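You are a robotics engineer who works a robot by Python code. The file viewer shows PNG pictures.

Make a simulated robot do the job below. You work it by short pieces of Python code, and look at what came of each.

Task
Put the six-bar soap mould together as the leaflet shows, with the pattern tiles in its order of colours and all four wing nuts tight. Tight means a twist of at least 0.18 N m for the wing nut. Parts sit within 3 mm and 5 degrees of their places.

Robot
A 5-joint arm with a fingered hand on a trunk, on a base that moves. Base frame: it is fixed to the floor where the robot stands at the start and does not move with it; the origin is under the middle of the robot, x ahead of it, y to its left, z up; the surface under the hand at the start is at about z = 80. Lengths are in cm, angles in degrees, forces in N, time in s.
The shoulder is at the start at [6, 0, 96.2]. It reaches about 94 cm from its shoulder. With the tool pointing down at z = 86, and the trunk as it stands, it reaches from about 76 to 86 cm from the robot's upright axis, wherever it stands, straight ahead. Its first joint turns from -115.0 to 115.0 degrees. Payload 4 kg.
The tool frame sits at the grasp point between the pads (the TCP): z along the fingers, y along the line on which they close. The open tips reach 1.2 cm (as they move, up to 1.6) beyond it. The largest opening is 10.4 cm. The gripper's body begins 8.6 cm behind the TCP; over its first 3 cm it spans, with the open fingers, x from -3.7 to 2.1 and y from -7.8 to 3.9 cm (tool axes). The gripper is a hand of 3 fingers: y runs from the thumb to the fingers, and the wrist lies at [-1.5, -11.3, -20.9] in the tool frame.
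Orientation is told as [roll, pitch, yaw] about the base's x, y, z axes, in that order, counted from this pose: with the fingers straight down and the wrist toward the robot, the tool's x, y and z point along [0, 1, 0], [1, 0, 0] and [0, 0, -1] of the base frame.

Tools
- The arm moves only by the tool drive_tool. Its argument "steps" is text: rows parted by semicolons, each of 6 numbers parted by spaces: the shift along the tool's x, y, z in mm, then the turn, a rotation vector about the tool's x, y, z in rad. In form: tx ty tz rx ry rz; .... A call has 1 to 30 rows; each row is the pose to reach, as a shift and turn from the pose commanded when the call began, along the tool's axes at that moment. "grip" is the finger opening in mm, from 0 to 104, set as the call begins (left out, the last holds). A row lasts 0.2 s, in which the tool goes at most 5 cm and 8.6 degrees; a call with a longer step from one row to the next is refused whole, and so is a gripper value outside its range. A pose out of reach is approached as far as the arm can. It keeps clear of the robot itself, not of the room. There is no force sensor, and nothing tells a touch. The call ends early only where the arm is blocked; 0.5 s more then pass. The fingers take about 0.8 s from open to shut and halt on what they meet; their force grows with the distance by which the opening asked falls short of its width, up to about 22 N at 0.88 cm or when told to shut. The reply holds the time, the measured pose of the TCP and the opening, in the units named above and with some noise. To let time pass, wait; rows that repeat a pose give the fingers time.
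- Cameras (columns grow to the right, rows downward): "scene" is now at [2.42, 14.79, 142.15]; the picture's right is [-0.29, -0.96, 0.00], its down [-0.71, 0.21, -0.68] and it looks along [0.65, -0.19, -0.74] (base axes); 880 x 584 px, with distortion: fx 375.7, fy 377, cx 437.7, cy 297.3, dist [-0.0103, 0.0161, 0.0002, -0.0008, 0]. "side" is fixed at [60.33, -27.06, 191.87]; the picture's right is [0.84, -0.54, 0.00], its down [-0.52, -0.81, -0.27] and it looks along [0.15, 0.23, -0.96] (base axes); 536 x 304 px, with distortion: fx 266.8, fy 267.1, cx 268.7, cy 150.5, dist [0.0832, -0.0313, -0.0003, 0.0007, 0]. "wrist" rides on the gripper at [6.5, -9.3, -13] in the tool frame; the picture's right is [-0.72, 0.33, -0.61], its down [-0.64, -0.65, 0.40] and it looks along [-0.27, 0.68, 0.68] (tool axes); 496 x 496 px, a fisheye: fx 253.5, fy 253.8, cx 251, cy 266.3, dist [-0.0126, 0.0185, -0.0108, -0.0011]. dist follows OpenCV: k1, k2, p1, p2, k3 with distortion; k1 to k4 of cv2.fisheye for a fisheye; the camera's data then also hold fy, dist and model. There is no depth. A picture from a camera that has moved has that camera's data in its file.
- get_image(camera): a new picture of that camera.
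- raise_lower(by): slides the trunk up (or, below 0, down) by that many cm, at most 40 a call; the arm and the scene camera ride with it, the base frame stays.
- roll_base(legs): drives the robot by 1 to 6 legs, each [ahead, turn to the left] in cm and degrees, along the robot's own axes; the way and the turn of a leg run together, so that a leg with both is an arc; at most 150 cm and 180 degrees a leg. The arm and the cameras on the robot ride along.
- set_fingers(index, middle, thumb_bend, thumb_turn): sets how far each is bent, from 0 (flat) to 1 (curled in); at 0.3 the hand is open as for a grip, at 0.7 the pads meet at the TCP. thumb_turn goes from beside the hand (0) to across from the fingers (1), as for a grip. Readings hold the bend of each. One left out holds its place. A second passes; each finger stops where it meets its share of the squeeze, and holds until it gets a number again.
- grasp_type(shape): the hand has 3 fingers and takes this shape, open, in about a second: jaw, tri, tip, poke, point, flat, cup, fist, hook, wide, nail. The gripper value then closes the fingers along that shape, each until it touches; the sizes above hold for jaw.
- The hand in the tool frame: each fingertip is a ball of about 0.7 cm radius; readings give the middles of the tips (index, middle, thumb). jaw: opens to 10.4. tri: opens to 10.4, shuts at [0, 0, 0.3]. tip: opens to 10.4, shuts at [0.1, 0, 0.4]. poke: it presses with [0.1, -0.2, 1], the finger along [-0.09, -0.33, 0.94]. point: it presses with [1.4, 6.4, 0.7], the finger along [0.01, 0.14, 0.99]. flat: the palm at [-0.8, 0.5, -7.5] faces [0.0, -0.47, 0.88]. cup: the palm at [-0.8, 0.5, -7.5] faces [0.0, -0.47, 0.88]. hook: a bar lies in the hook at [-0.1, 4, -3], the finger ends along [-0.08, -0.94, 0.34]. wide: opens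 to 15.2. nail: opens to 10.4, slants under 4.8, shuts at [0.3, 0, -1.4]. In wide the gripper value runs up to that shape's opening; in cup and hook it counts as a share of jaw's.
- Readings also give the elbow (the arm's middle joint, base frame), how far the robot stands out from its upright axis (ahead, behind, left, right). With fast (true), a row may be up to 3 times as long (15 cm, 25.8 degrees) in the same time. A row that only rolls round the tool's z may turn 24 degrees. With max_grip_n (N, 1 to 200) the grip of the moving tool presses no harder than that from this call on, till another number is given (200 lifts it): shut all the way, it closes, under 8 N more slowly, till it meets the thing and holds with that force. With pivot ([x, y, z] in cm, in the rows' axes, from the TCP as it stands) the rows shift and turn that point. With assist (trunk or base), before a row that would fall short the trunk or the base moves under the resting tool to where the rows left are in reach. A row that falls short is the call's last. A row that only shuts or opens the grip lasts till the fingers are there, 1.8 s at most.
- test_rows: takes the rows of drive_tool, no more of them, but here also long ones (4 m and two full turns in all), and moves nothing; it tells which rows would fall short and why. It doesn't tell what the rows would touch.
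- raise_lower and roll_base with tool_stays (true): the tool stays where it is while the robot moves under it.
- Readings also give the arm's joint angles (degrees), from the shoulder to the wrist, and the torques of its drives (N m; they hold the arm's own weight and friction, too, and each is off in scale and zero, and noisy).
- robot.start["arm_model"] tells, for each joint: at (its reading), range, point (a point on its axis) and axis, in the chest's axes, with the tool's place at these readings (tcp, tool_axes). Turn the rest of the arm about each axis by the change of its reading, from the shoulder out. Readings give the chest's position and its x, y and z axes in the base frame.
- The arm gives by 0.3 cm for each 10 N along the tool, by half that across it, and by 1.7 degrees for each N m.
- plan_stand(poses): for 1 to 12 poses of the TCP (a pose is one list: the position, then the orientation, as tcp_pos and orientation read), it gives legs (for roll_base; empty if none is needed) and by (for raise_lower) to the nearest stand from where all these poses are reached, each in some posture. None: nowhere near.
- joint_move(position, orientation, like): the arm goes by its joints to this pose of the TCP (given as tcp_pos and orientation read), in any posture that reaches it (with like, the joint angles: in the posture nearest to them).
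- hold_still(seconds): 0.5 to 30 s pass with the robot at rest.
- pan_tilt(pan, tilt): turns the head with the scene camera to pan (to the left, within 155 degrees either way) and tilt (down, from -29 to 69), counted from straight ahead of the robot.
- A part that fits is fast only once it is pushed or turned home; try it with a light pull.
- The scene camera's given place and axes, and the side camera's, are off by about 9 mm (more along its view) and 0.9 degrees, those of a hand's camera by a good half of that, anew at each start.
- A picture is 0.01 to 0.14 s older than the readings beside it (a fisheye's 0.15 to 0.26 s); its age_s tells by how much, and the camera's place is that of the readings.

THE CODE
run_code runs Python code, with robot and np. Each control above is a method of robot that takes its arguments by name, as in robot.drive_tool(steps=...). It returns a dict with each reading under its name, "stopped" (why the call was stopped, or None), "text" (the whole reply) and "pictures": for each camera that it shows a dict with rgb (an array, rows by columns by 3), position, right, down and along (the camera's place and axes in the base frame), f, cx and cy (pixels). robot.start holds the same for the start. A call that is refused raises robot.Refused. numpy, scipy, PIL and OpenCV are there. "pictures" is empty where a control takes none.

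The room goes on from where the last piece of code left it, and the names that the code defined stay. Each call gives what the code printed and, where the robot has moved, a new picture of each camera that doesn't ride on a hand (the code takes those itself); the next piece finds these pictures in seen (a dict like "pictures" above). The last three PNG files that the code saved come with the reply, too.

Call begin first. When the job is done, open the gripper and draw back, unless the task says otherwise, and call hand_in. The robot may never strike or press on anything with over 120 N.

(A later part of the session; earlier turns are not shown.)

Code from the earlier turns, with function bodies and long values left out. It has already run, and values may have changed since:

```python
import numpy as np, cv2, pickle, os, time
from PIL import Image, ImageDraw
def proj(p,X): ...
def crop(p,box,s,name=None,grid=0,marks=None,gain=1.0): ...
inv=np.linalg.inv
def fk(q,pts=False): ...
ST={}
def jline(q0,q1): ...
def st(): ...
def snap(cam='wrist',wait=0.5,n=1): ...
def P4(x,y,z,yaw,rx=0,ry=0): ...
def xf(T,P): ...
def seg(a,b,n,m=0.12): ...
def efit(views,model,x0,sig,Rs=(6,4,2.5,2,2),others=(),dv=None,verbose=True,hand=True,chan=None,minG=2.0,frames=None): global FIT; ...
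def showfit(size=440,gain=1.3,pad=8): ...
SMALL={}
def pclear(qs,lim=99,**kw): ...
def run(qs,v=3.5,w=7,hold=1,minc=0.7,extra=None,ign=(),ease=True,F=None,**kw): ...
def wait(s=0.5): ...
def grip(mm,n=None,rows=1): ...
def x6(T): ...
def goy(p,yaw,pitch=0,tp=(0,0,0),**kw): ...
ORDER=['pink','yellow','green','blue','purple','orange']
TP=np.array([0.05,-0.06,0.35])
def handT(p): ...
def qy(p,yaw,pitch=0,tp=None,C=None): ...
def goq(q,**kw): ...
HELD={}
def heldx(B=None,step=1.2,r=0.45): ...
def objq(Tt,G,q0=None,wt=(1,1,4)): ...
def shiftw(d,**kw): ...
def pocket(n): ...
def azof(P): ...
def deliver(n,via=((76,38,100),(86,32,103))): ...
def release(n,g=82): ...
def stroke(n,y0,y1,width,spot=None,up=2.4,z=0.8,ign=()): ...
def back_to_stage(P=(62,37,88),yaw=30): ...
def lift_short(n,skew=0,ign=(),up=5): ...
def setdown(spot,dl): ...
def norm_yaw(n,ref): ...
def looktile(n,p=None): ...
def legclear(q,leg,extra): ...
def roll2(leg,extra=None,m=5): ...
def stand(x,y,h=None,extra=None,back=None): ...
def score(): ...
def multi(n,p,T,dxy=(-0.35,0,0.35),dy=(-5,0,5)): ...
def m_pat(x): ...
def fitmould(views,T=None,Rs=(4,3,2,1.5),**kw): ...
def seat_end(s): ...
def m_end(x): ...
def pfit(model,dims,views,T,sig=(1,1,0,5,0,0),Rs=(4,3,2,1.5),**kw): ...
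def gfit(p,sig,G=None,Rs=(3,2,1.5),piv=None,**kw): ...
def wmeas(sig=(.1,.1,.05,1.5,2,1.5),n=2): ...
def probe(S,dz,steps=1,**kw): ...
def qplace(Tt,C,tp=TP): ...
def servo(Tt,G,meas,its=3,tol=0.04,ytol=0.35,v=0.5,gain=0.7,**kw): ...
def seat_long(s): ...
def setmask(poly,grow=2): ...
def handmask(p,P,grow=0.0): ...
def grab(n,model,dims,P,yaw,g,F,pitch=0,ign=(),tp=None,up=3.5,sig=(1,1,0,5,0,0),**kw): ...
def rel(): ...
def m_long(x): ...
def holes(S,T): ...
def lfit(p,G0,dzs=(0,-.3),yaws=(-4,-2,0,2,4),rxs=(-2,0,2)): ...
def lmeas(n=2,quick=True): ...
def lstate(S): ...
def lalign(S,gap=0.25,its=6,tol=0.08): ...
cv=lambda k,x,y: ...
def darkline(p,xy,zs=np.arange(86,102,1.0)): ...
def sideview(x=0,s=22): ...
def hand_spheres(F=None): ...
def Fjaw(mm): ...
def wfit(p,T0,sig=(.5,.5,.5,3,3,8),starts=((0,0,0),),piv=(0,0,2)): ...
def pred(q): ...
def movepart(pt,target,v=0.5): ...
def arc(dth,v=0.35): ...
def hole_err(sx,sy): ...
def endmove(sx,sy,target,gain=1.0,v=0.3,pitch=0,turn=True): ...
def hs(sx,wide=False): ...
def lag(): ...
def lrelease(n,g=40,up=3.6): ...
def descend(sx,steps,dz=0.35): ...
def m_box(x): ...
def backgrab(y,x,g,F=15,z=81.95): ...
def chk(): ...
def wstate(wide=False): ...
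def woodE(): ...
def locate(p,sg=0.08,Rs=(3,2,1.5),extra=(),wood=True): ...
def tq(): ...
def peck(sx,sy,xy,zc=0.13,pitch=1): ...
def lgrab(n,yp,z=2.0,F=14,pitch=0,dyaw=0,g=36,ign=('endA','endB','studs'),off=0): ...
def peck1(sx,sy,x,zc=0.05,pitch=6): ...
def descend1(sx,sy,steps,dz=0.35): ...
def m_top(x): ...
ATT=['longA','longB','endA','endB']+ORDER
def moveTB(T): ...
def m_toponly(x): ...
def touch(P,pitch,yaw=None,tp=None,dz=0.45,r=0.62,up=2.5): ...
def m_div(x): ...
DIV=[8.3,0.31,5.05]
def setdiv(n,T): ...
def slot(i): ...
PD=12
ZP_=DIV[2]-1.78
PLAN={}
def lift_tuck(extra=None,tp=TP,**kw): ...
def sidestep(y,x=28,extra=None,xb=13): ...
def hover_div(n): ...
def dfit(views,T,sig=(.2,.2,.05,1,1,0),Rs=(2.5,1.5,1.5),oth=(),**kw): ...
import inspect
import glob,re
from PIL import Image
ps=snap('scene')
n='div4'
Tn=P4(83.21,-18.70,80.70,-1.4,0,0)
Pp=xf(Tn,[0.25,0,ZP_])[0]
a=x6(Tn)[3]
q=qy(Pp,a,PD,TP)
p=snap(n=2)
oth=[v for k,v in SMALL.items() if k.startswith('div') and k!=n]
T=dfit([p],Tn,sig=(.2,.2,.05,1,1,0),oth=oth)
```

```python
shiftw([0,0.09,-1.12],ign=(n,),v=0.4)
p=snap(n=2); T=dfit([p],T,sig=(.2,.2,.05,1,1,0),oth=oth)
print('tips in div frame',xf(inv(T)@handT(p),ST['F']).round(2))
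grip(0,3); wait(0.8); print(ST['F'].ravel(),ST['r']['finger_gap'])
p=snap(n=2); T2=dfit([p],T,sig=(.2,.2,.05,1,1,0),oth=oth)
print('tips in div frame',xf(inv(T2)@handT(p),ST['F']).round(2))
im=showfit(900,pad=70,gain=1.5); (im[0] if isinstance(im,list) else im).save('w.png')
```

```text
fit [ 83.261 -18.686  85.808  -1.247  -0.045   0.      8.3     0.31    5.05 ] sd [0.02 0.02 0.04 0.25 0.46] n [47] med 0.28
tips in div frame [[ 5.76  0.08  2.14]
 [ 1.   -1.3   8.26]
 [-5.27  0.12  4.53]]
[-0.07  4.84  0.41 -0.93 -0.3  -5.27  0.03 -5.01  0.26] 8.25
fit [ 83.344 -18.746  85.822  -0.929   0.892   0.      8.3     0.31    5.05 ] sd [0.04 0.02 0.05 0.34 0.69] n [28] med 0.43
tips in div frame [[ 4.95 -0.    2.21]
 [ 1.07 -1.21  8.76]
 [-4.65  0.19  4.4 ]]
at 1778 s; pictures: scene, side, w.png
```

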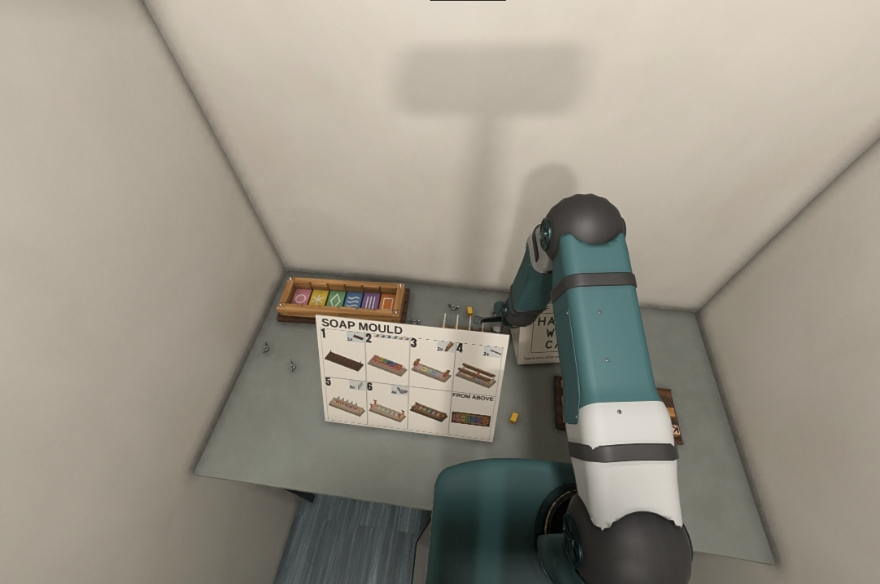

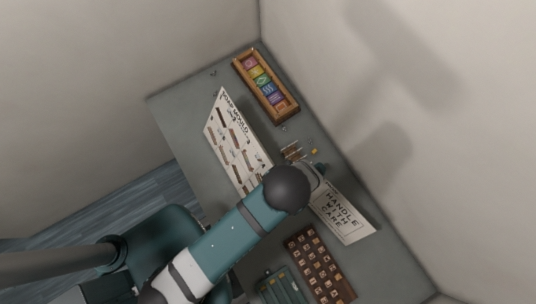

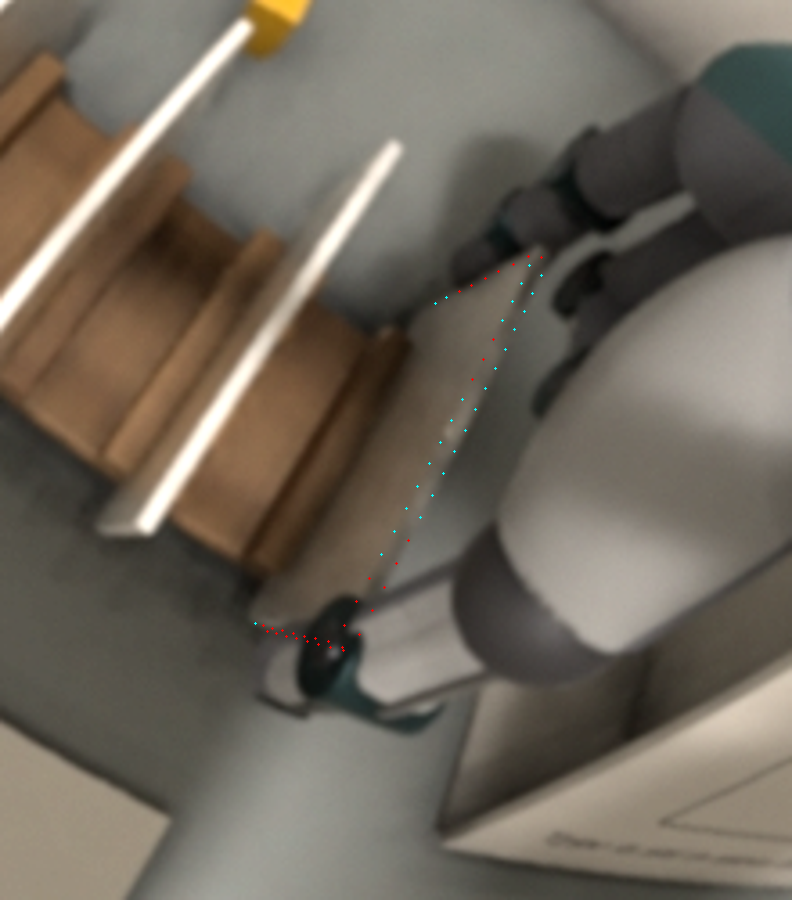

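```python
grip(0,6); wait(0.8); print(ST['F'].ravel(),ST['r']['finger_gap'])
p0=snap(n=2)
shiftw([0,0,1.0],ign=(n,),v=0.4); p1=snap(n=2); print(ST['F'].ravel(),ST['r']['finger_gap'],lag())
shiftw([0,0,1.5],ign=(n,),v=0.6); p2=snap(n=2); print(ST['F'].ravel(),ST['r']['finger_gap'],lag())
box=np.array([110,220,310,420])
def g2(im,g=1.6): return Image.fromarray(np.clip(np.array(im).astype(float)*g,0,255).astype(np.uint8))
W=Image.new('RGB',(1800,600))
for i,p in enumerate([p0,p1,p2]): W.paste(g2(crop(p,box,3)),(600*i,0))
W.save('w.png')
```

```text
[-0.07  4.84  0.41 -0.91 -0.17 -5.8   0.04 -5.    0.32] 8.2
[-0.07  4.84  0.41 -0.91 -0.17 -5.8   0.04 -5.    0.32] 8.2 [-0.18  0.06 -0.  ]
[-0.07  4.84  0.41 -0.91 -0.17 -5.8   0.04 -5.    0.32] 8.2 [-0.03 -0.12 -0.12]
at 1784 s; pictures: scene, side, w.png
```

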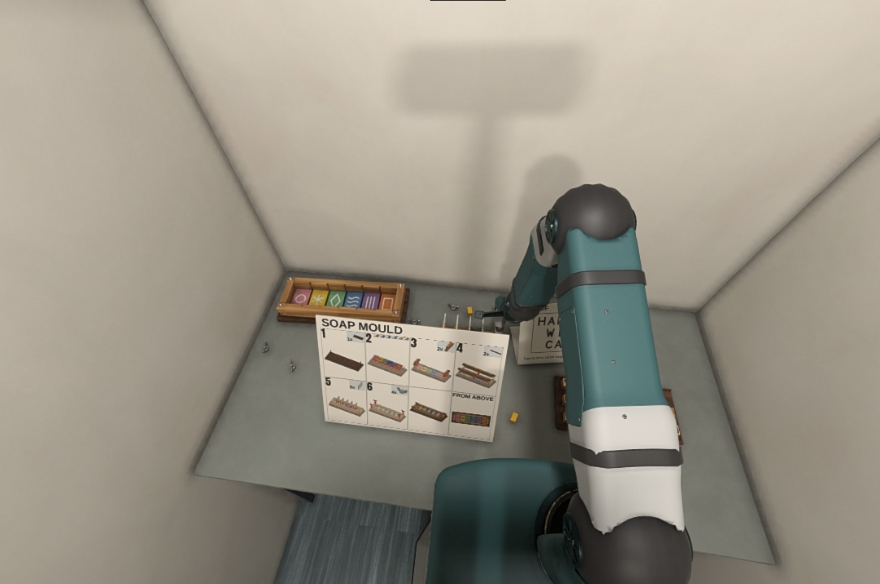

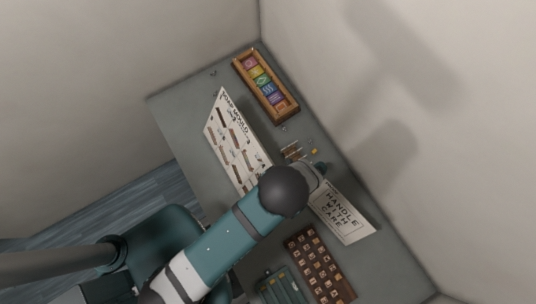

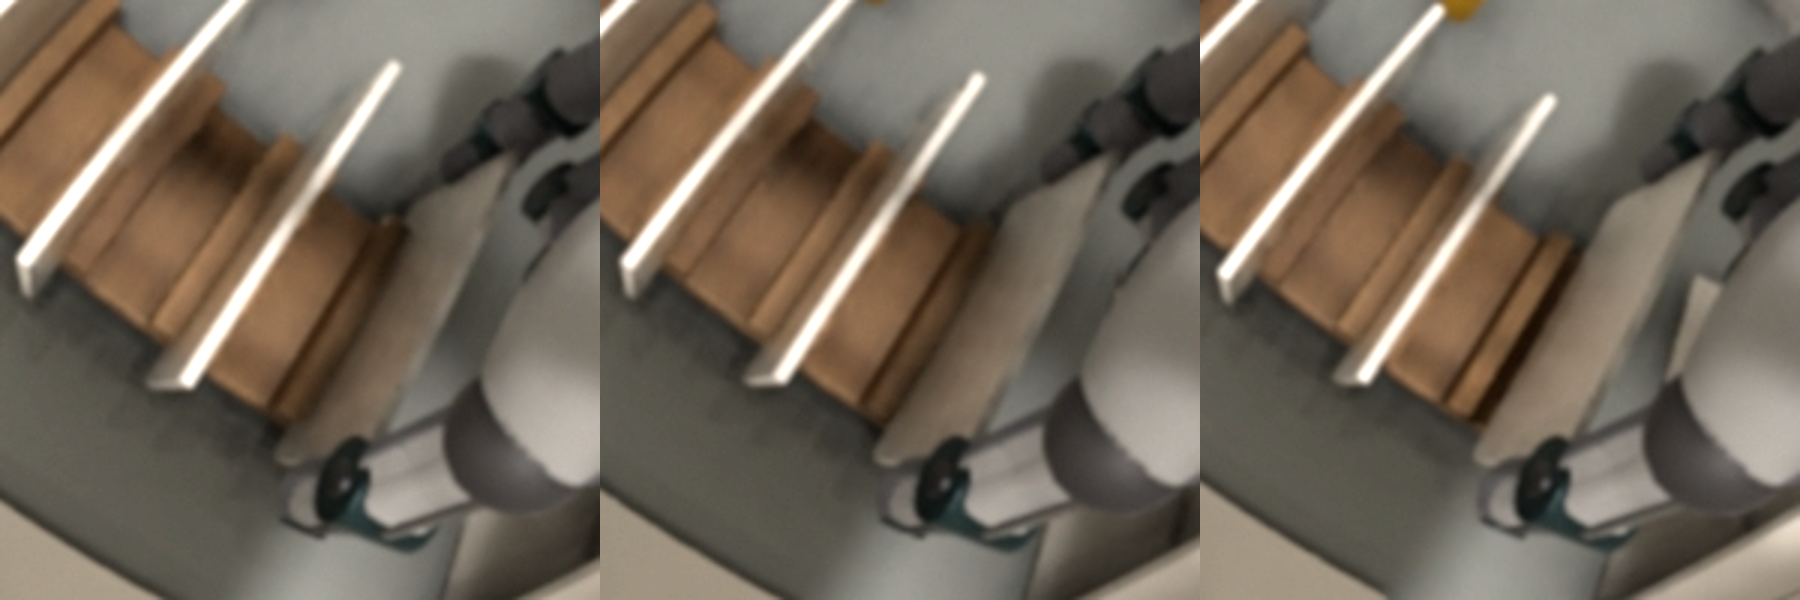

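```python
G=inv(handT(p0))@T2@P4(0.1,0,0,0)
def m_divh(x):
    L,W,H=x[6:9]; E=[]
    for s in (-1,1):
        E+=[seg([-L/2,s*W/2,H],[L/2,s*W/2,H],18,.04),seg([-L/2,s*W/2,0],[L/2,s*W/2,0],20,.04)]
        for t in (-1,1): E.append(seg([s*L/2,t*W/2,0],[s*L/2,t*W/2,H],10,.06))
    return P4(*x[:6]),[((-L/2,-W/2,0),(L/2,W/2,H))],np.vstack(E)
HELD.update(n=n,G=G,G0=G,B=SMALL[n][1],model=(m_divh,DIV),piv=xf(inv(G),TP)[0],p=p0); del SMALL[n]
ex=heldx(); 
shiftw([0.5,0,4],v=1,extra=ex); p3=snap(n=4)
G1=gfit(p3,np.array([.2,.15,.1,2,3,2]),Rs=(4,3,2,1.5)); print(x6(inv(G)@G1))
im=showfit(1000,pad=25,gain=1.8); (im[0] if isinstance(im,list) else im).save('w.png')
g2(crop(p3,np.array([180,250,310,400]),7),1.8).save('w2.png')
```

```text
fit [-0.048 -0.05   0.013  0.371 -0.016 -0.002] sd [0.06 0.03 0.09 0.37 0.17 1.03] n [48] med 0.07
[-0.047 -0.052  0.013  0.371 -0.016 -0.002]
at 1786 s; pictures: scene, side, w.png, w2.png
```

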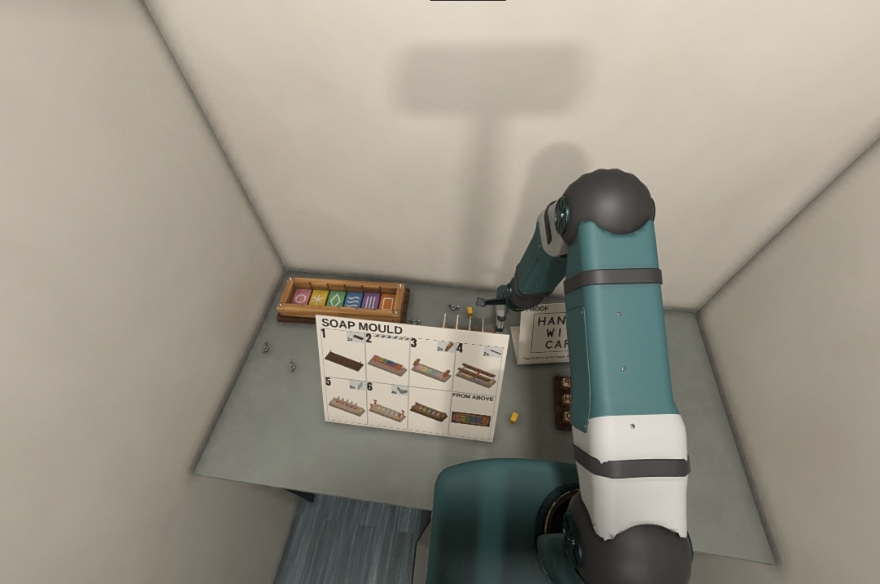

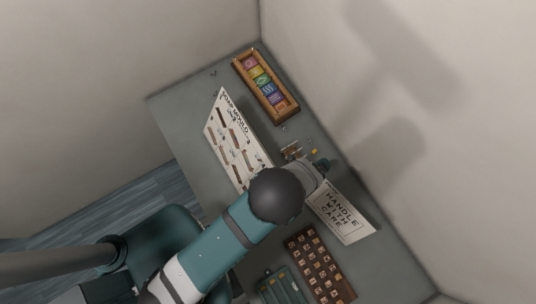

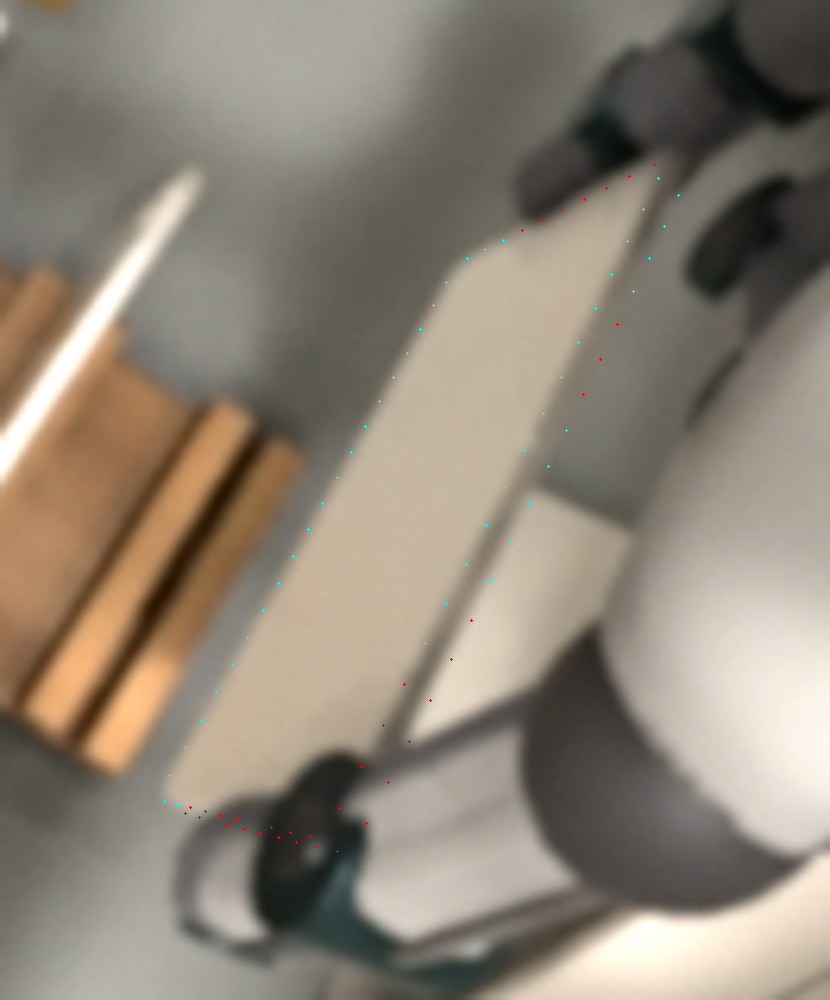

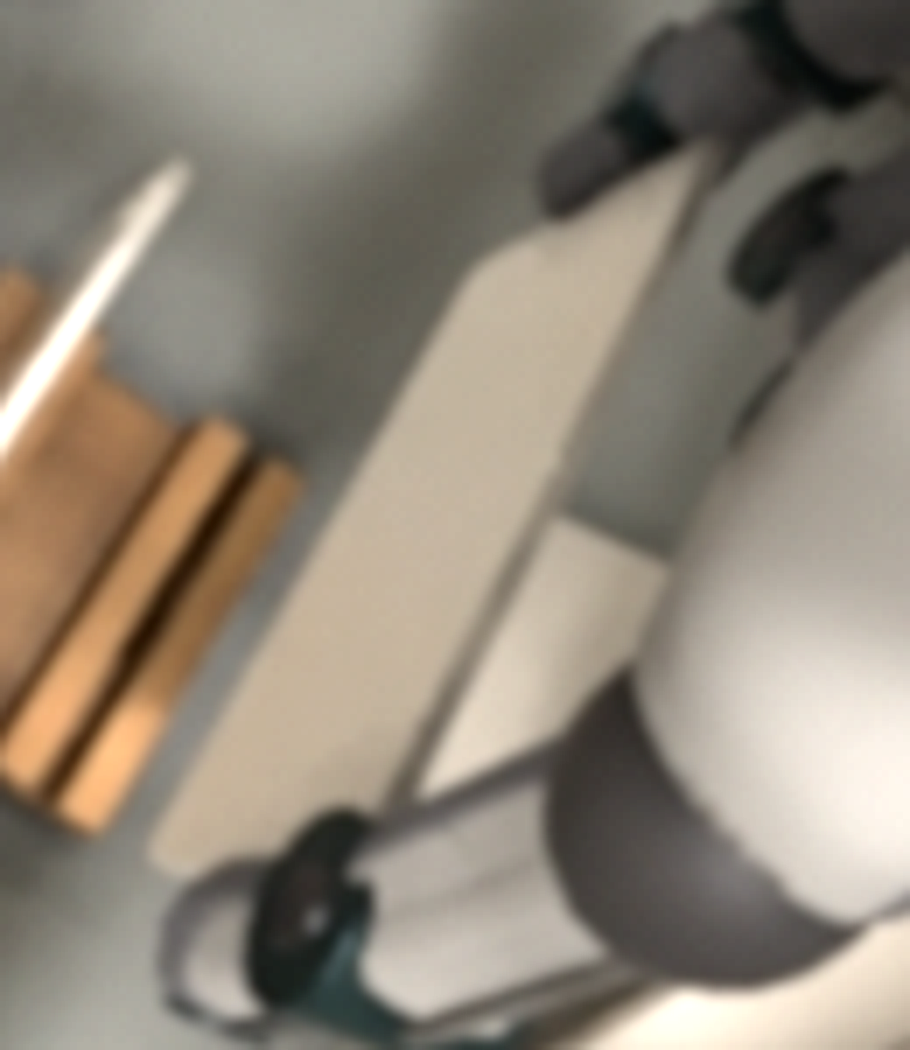

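```python
HELD['G']=G1; HELD['G0']=G1; ex=heldx()
def chk():
    g=ST['r']['finger_gap']; assert 8.0<g<8.45,('gap',g)
lift_tuck(ex); chk(); st()
sidestep(PLAN[0][2],extra=ex); chk(); st(); print(PLAN)
p=snap(n=2); G2=gfit(p,np.array([.2,.15,.1,2,3,2])); print(x6(inv(G1)@G2))
for i in range(5): print(i,x6(slot(i)))
Tt=slot(0)@P4(0,0,3.5+2.5,0); q,e=objq(Tt,G2); print(q,e,pclear([q],4,extra=ex))
```

```text
t 1790.5 tcp [78.09, -26.97, 120.16] [4.8, 11.9, -11.0] gap 8.2 q [  2.9   5.5 124.4  24.7  11. ] phi 154.6 err [ 0.07 -0.17 -0.12 -0.09 -0.08 -0.17] base [28.03, -28.05, 0.9] cz 129.16
base [  2.3   1.8 -48.5]
base [27.3  3.1 -0.2]
t 1803.8 tcp [77.24, 2.8, 119.92] [4.7, 12.0, -12.0] gap 8.2 q [  2.8   5.6 124.5  24.5  11. ] phi 154.6 err [-0.11  0.02  0.05  0.   -0.11  0.04] base [27.82, 3.15, -0.4] cz 129.15
{0: ('div4', -27.595098910460056, np.float64(2.651020307506357)), 1: ('div3', -24.09397727950809, np.float64(7.983616858559914)), 2: ('div2', -23.104852821986775, 10.3), 3: ('div1', -24.092309982881194, 10.3), 4: ('div0', -25.047556803520976, 10.3)}
fit [-0.033  0.014  0.014  0.02  -0.09   0.799] sd [0.05 0.03 0.09 0.36 0.19 0.99] n [52] med 0.24
[-0.079  0.009  0.015  0.02  -0.09   0.799]
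0 [91.107 15.886 82.2    1.627  0.     0.   ]
1 [90.957 21.184 82.2    1.627  0.     0.   ]
2 [90.806 26.482 82.2    1.627  0.     0.   ]
3 [90.656 31.779 82.2    1.627  0.     0.   ]
4 [90.505 37.077 82.2    1.627  0.     0.   ]
[-10.571  59.328  90.847   3.724  11.711] [1.113 0.177 0.032] {'endA': 3.93, 'longA': 2.49, 'longB': 2.49}
at 1804 s; pictures: scene, side
```

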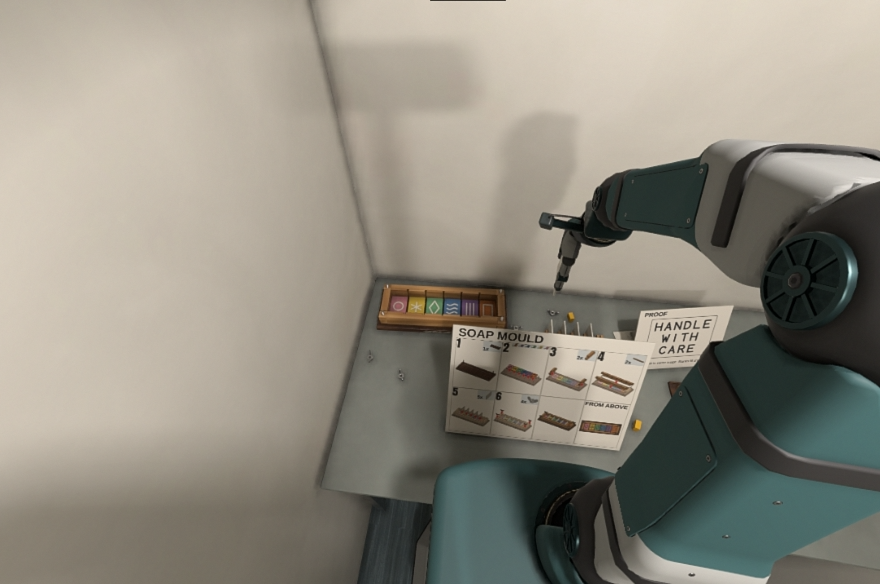

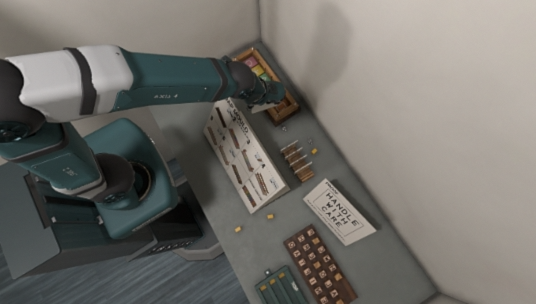

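```python
DSIG=(.15,.1,.05,1.5,3,1.0)
def hover_slot(i,h=2.5):
    G=HELD['G']; ex=heldx()
    q,e=objq(slot(i)@P4(-3,0,3.5+25,0),G); goq(q,extra=ex)
    qs=[ST['qc']]+[objq(slot(i)@P4(dx,0,3.5+z,0),G)[0] for dx,z in ((-2,20),(-1,15),(0,10),(0,6),(0,h))]
    run(qs,v=2,extra=ex); chk()
hover_slot(0)
Th,G=wmeas(DSIG,n=3); print('rel',x6(inv(slot(0))@Th@G).round(2),'cam corr',FIT['dz'])
im=showfit(1000,pad=25,gain=1.5); (im[0] if isinstance(im,list) else im).save('w.png')
g2(crop(HELD['raw'],np.array([130,200,330,420]),5),1.4).save('w2.png')
```

```text
rel [ 0.01 -0.06  6.18  0.4   1.04  0.71] cam corr [[ 0.053 -0.006  0.014  0.025 -0.    -0.002]]
at 1810 s; pictures: scene, side, w.png, w2.png
```

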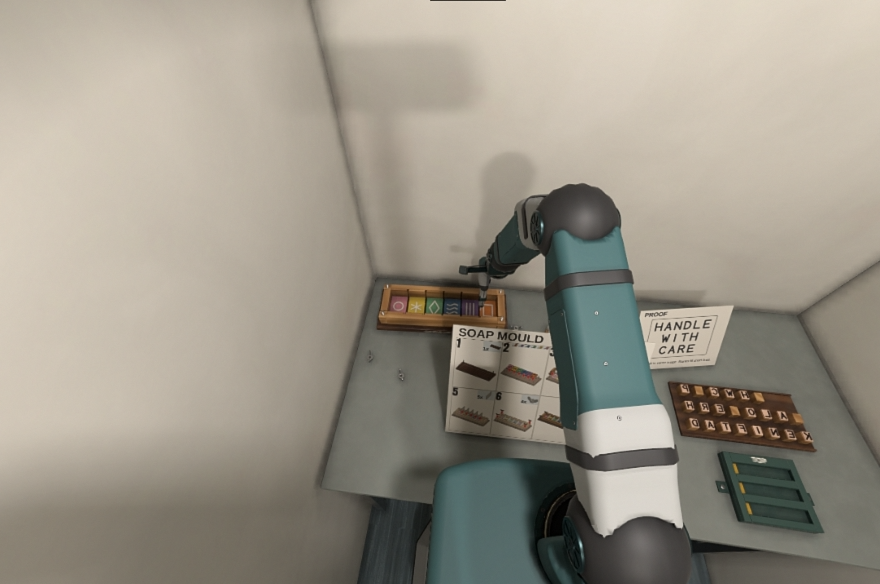

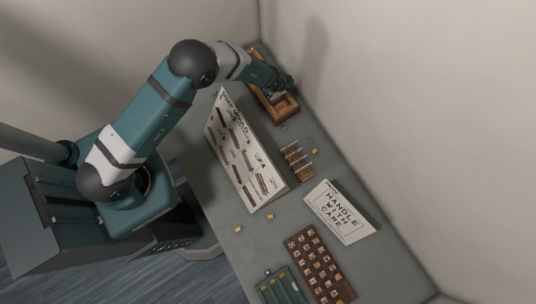

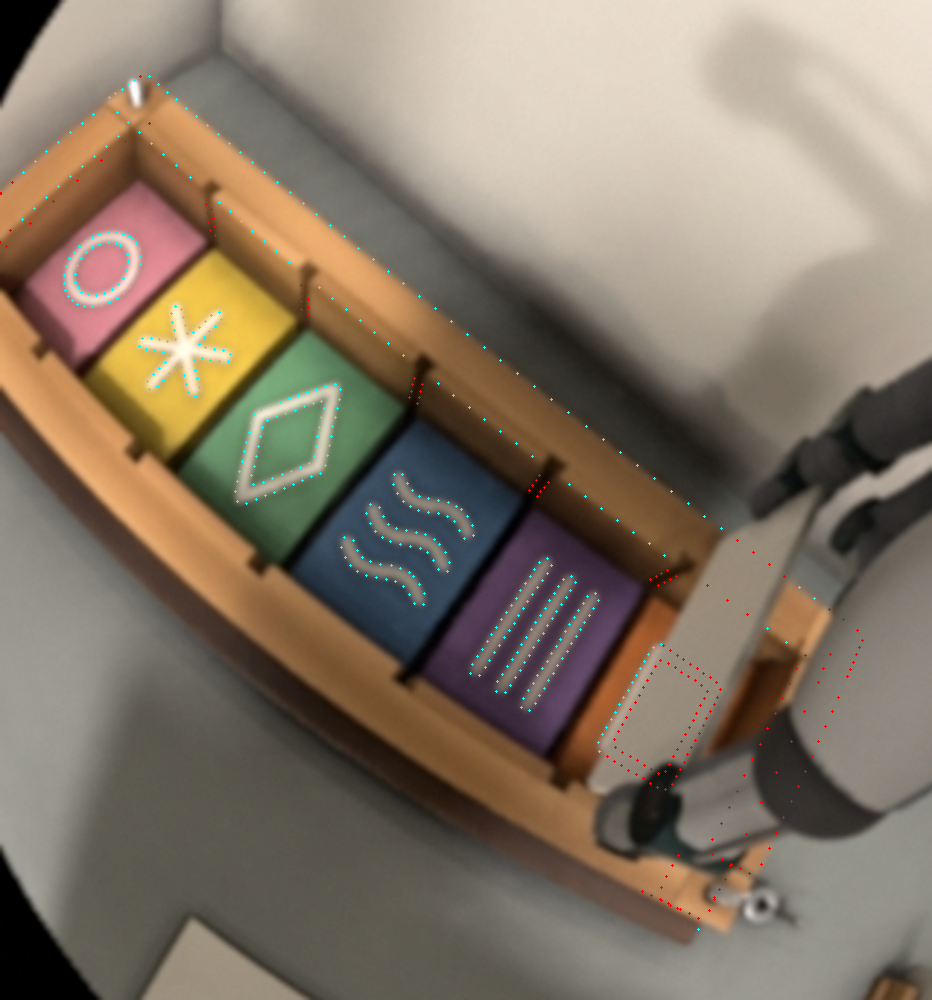

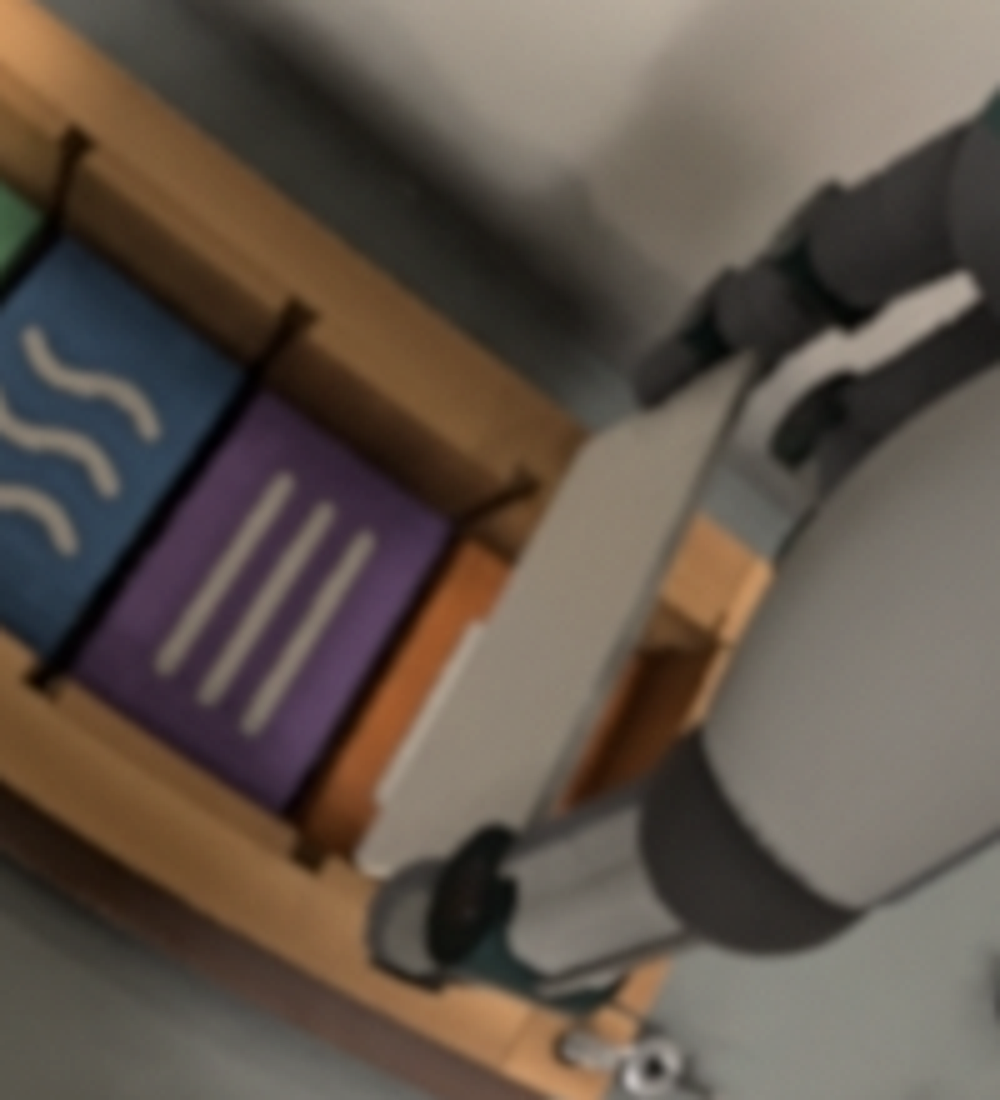

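```python
def fmeas(n=2):
    p=snap(n=n); HELD['raw']=p; r=locate(p); HELD['last']=r; return handT(r),HELD['G']
def slotview(i,name='w2.png',s=7):
    r=HELD['last']; S=slot(i); c=proj(r,xf(S,[[0,0,4.2]]))[0]; box=np.r_[c-[60,78],c+[75,72]].round().astype(int)
    im=g2(crop(r,box,s),1.5); d=ImageDraw.Draw(im)
    for sx in(-1,1):
        uv=(proj(r,xf(S,[[sx*3.75,-.3,3.5],[sx*4.29,-.3,3.5],[sx*4.29,.3,3.5],[sx*3.75,.3,3.5]]))-box[:2]+.5)*s
        for u,v in uv: d.ellipse([u-2,v-2,u+2,v+2],fill=(0,255,255))
    uv=(proj(r,xf(handT(r)@HELD['G'],[[sx*4.15,sy*.155,z] for sx in(-1,1) for sy in(-1,1) for z in (0,5.05)]))-box[:2]+.5)*s
    for u,v in uv: d.ellipse([u-2,v-2,u+2,v+2],fill=(255,0,0))
    im.save(name); return im
from PIL import ImageDraw
print(x6(inv(G1)@HELD['G']).round(2)); HELD['G']=G1
ex=heldx(); WI=('longA','longB')
run(jline(ST['qc'],objq(slot(0)@P4(0,0,3.5+0.5,0),G1)[0]),v=0.8,extra=ex,ign=WI)
e=servo(slot(0)@P4(0,0,3.5+0.35,0),None,fmeas,its=3,tol=0.05,extra=ex,ign=WI)
slotview(0)
```

```text
[-0.07  0.   -0.01  0.32  0.03  0.55]
  err [ 0.07 -0.01  0.22  0.05  1.04  0.15]
  err [0.08 0.01 0.05 0.06 1.04 0.18]
  err [ 0.03  0.12 -0.01  0.07  1.1   0.14]
at 1815 s; pictures: scene, side, w2.png
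```

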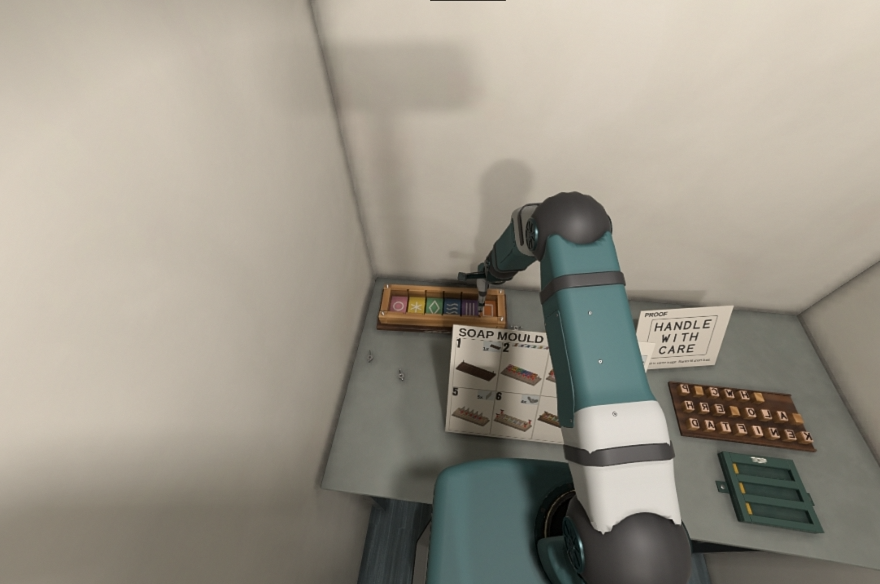

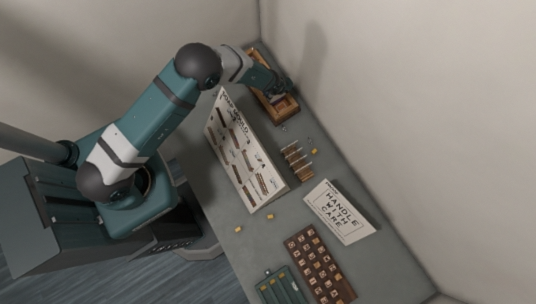

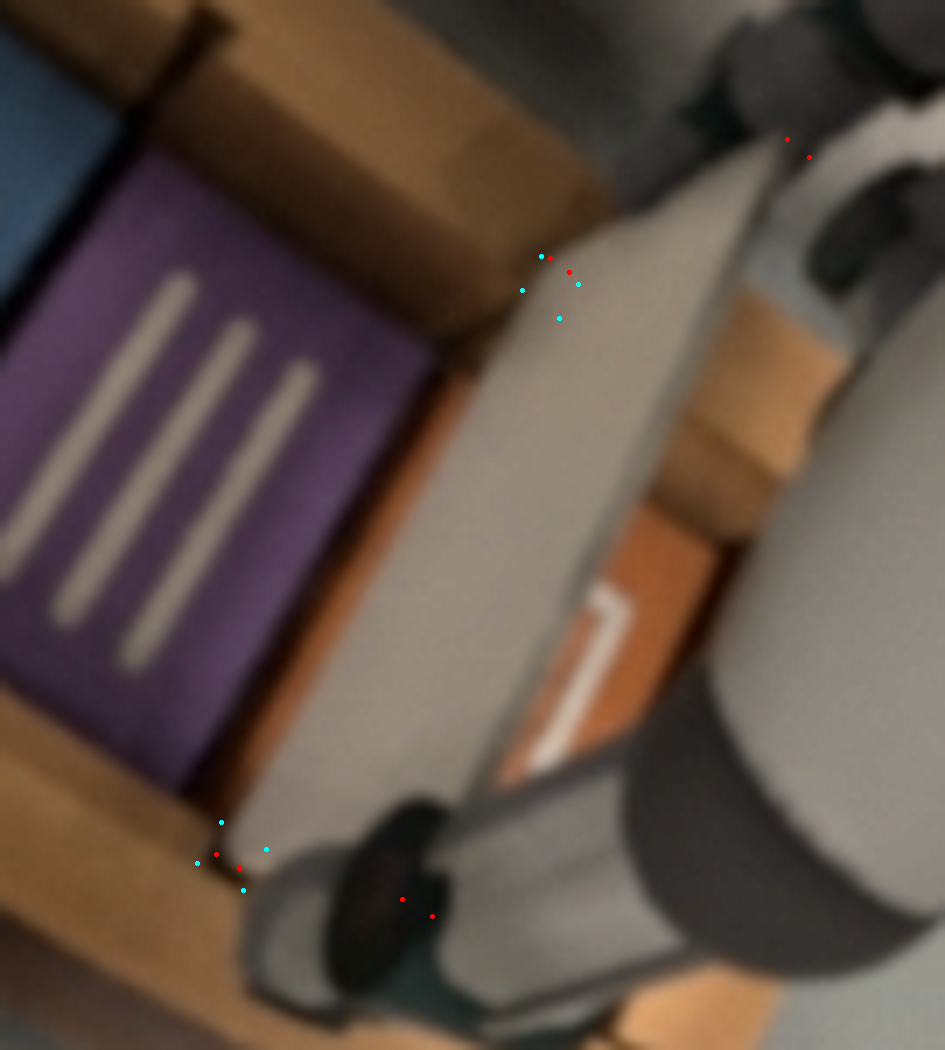

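```python
def step_in(i,zs,off=(0,0)):
    ex=heldx()
    for z in zs:
        Th,G=fmeas(); B=inv(ST['C0']@fk(ST['qc']))@Th
        e=x6(inv(slot(i))@Th@G); Gm=gfit(HELD['raw'],np.array(DSIG),verbose=False); m=x6(inv(G)@Gm)
        print('pos',e.round(2),'in-hand',m.round(2),'lag',lag(),'tq',np.round(tq()[1],1),'gap',ST['r']['finger_gap'])
        assert abs(m[4])<5 and abs(m[2])<0.3 and abs(m[5])<3,'moved in hand'
        if z is None: break
        d=slot(i)[:3,:3]@np.array([(off[0]-e[0])*0.6,(off[1]-e[1])*0.6,z-e[2]])
        shiftw(d,v=0.3,extra=ex,ign=WI+('base',)+tuple(ORDER))
step_in(0,[3.45,3.1,2.7,None],off=(0.04,0.02))
slotview(0)
```

```text
pos [0.03 0.12 3.85 0.07 1.09 0.14] in-hand [-0.04  0.01 -0.01  0.16  0.12  0.28] lag [ 0.08  0.16 -0.01] tq -23.3 gap 8.21
pos [-0.06  0.    3.38  0.09  1.08  0.11] in-hand [-0.08  0.02 -0.01  0.19  0.12  0.53] lag [ 0.07  0.1  -0.08] tq -23.2 gap 8.21
pos [-0.04  0.03  3.15  0.04  1.06  0.17] in-hand [-0.18  0.17 -0.02 -0.42  1.7   0.84] lag [-0.01  0.02 -0.12] tq -23.2 gap 8.21
pos [0.06 0.06 2.74 0.05 1.07 0.15] in-hand [-0.08  0.03 -0.01 -0.33 -0.11  0.49] lag [ 0.04  0.03 -0.07] tq -23.7 gap 8.21
at 1819 s; pictures: scene, side, w2.png
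```

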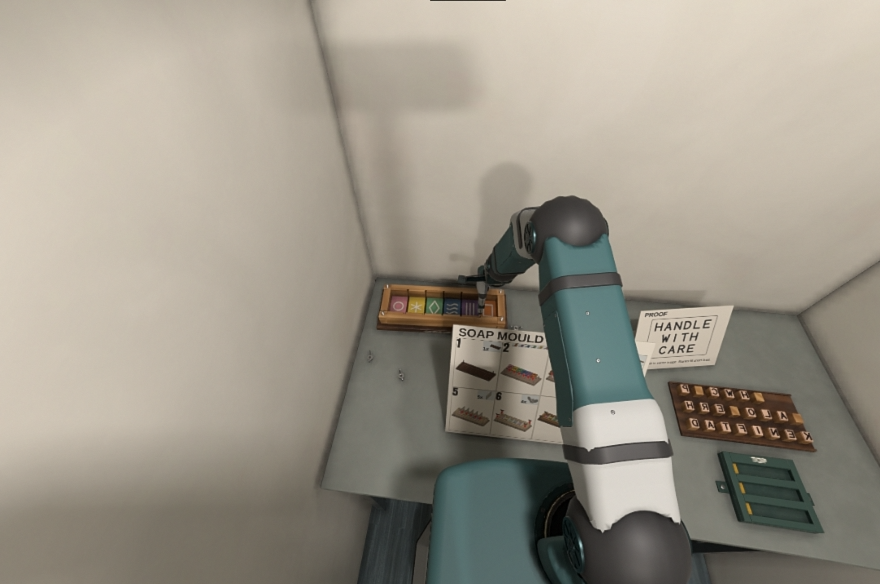

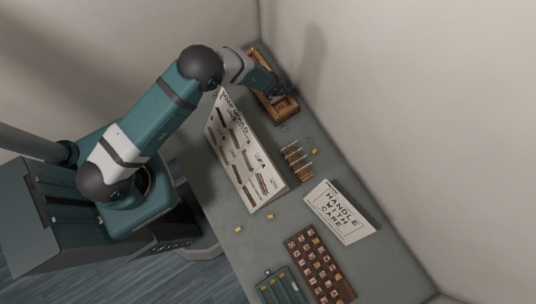

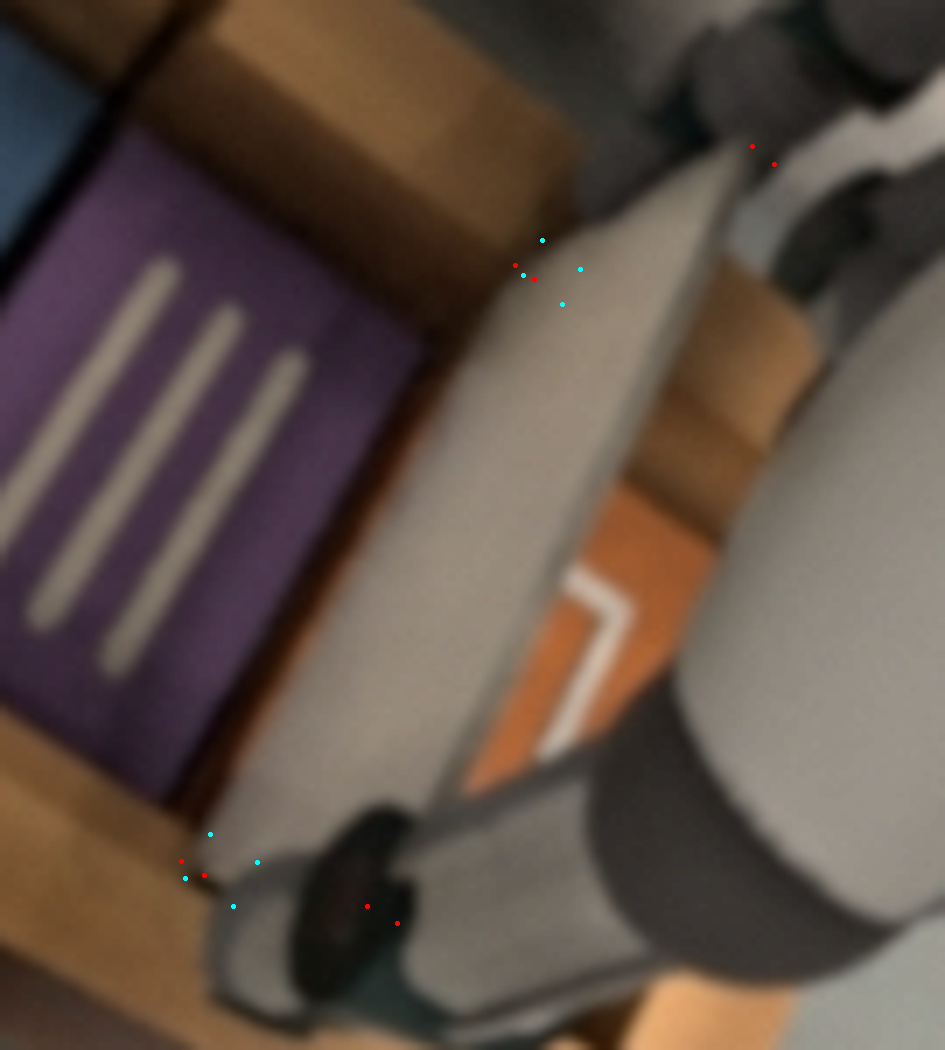

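```python
step_in(0,[2.35,2.05,None],off=(0.02,0.02))
grip(98,rows=3); wait(0.8); print(ST['F'].ravel())
p=snap(n=2); HELD['last']=locate(p); slotview(0)
```

```text
pos [0.06 0.06 2.74 0.04 1.07 0.15] in-hand [-0.13  0.03 -0.01 -0.35 -0.09  0.62] lag [ 0.05  0.02 -0.07] tq -23.4 gap 8.21
pos [0.05 0.03 2.4  0.05 1.07 0.1 ] in-hand [-0.07 -0.02 -0.01  0.06 -0.54  0.38] lag [ 0.01  0.06 -0.02] tq -23.8 gap 8.21
pos [ 0.04  0.04  2.    0.1   1.14 -0.09] in-hand [-0.15 -0.04 -0.01  0.45 -0.73  0.38] lag [-0.13  0.03 -0.02] tq -22.0 gap 8.2
[ 0.02  5.53  0.26 -0.88 -0.43 -4.66 -0.02 -5.63  0.17]
at 1827 s; pictures: scene, side, w2.png
```

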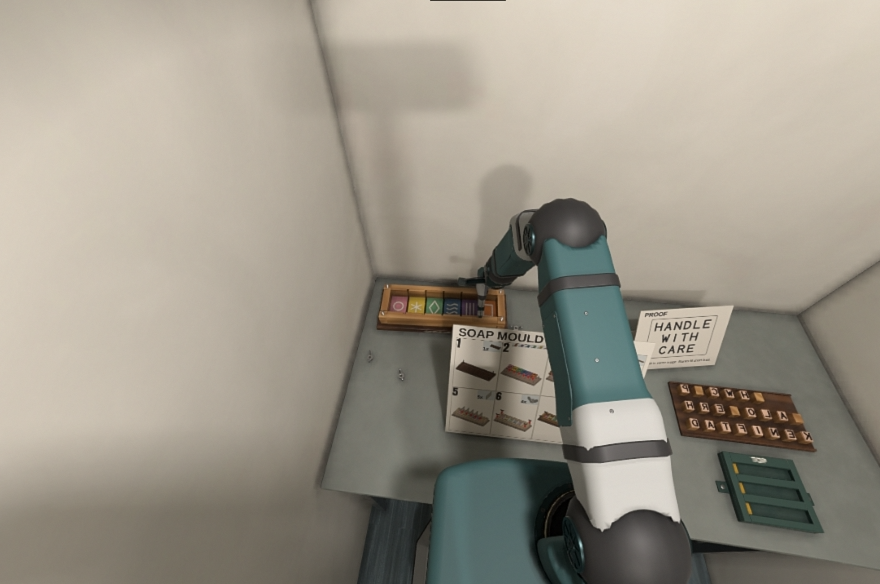

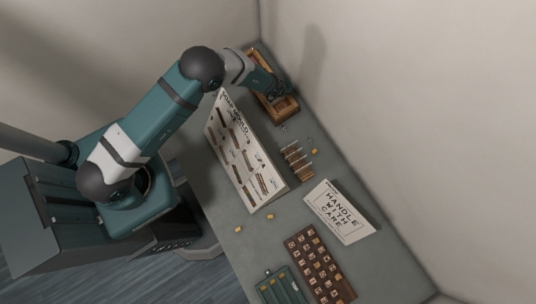

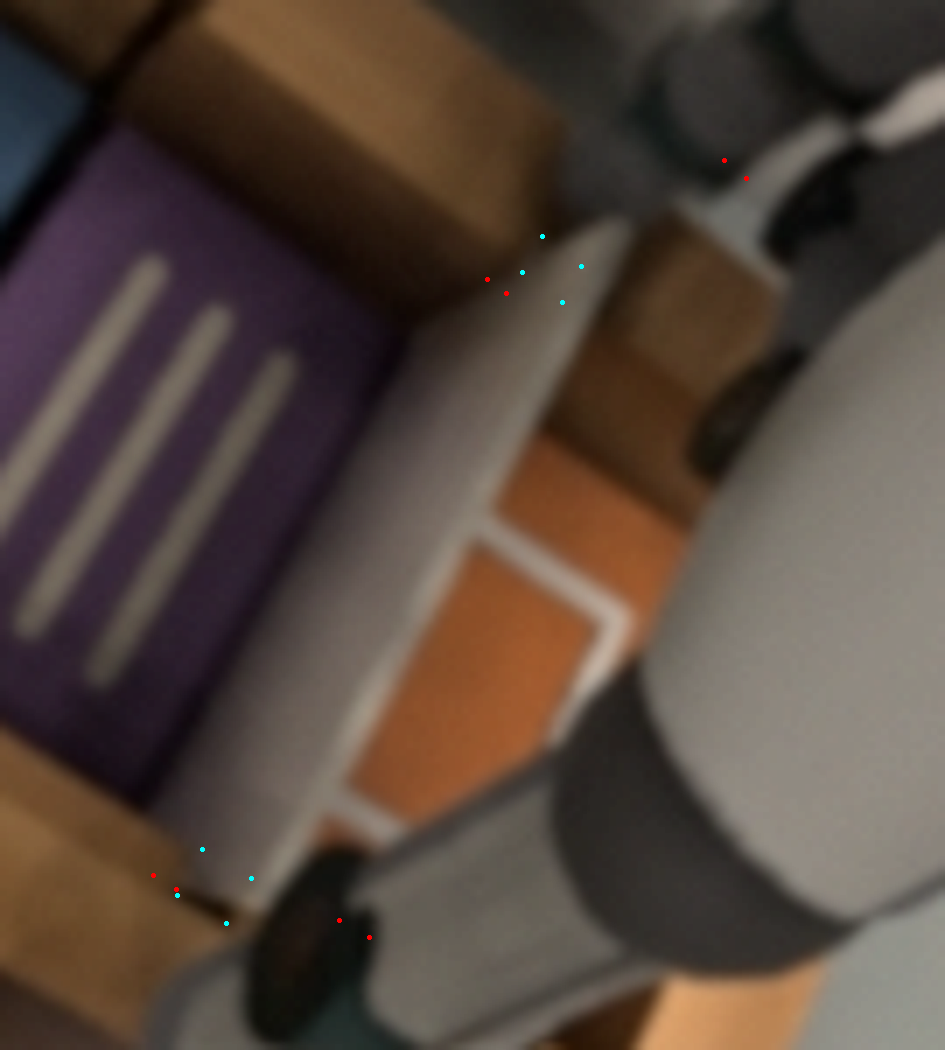

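```python
def div_done(i,n):
    B=HELD['B']; v0=HELD['last']; HELD.clear()
    SMALL[n]=(slot(i),B)
    shiftw([0,0,3],v=1,ign=WI+(n,)); v1=locate(snap(n=2))
    shiftw([0,-4,2],v=1.5,ign=WI+(n,)); v2=locate(snap(n=2))
    oth=[v for k,v in SMALL.items() if k not in (n,'base','studs')]
    T=dfit([v0,v1,v2],slot(i),sig=(.15,.1,.5,1,1,2) ,Rs=(4,3,2,1.5),oth=oth)
    print('divider in slot',x6(inv(slot(i))@T).round(2)); return T,(v0,v1,v2)
def sf(name='w.png',s=700,pad=25,gain=1.5):
    im=showfit(s,pad=pad,gain=gain)
    if isinstance(im,list):
        W=Image.new('RGB',(sum(i.width for i in im),max(i.height for i in im))); x=0
        for i in im: W.paste(i,(x,0)); x+=i.width
        im=W
    im.save(name)
T,vs=div_done(0,'div4'); sf()
print(ATT)
```

```text
fit [91.015 15.913 87.238  1.313 -0.078  1.083  8.3    0.31   5.05 ] sd [0.02 0.01 0.03 0.14 0.74 0.53] n [40, 46, 47] med 0.21
divider in slot [-0.19  0.02 -0.01 -0.31 -0.08  1.08]
['longA', 'longB', 'endA', 'endB', 'pink', 'yellow', 'green', 'blue', 'purple', 'orange']
at 1835 s; pictures: scene, side, w.png
```

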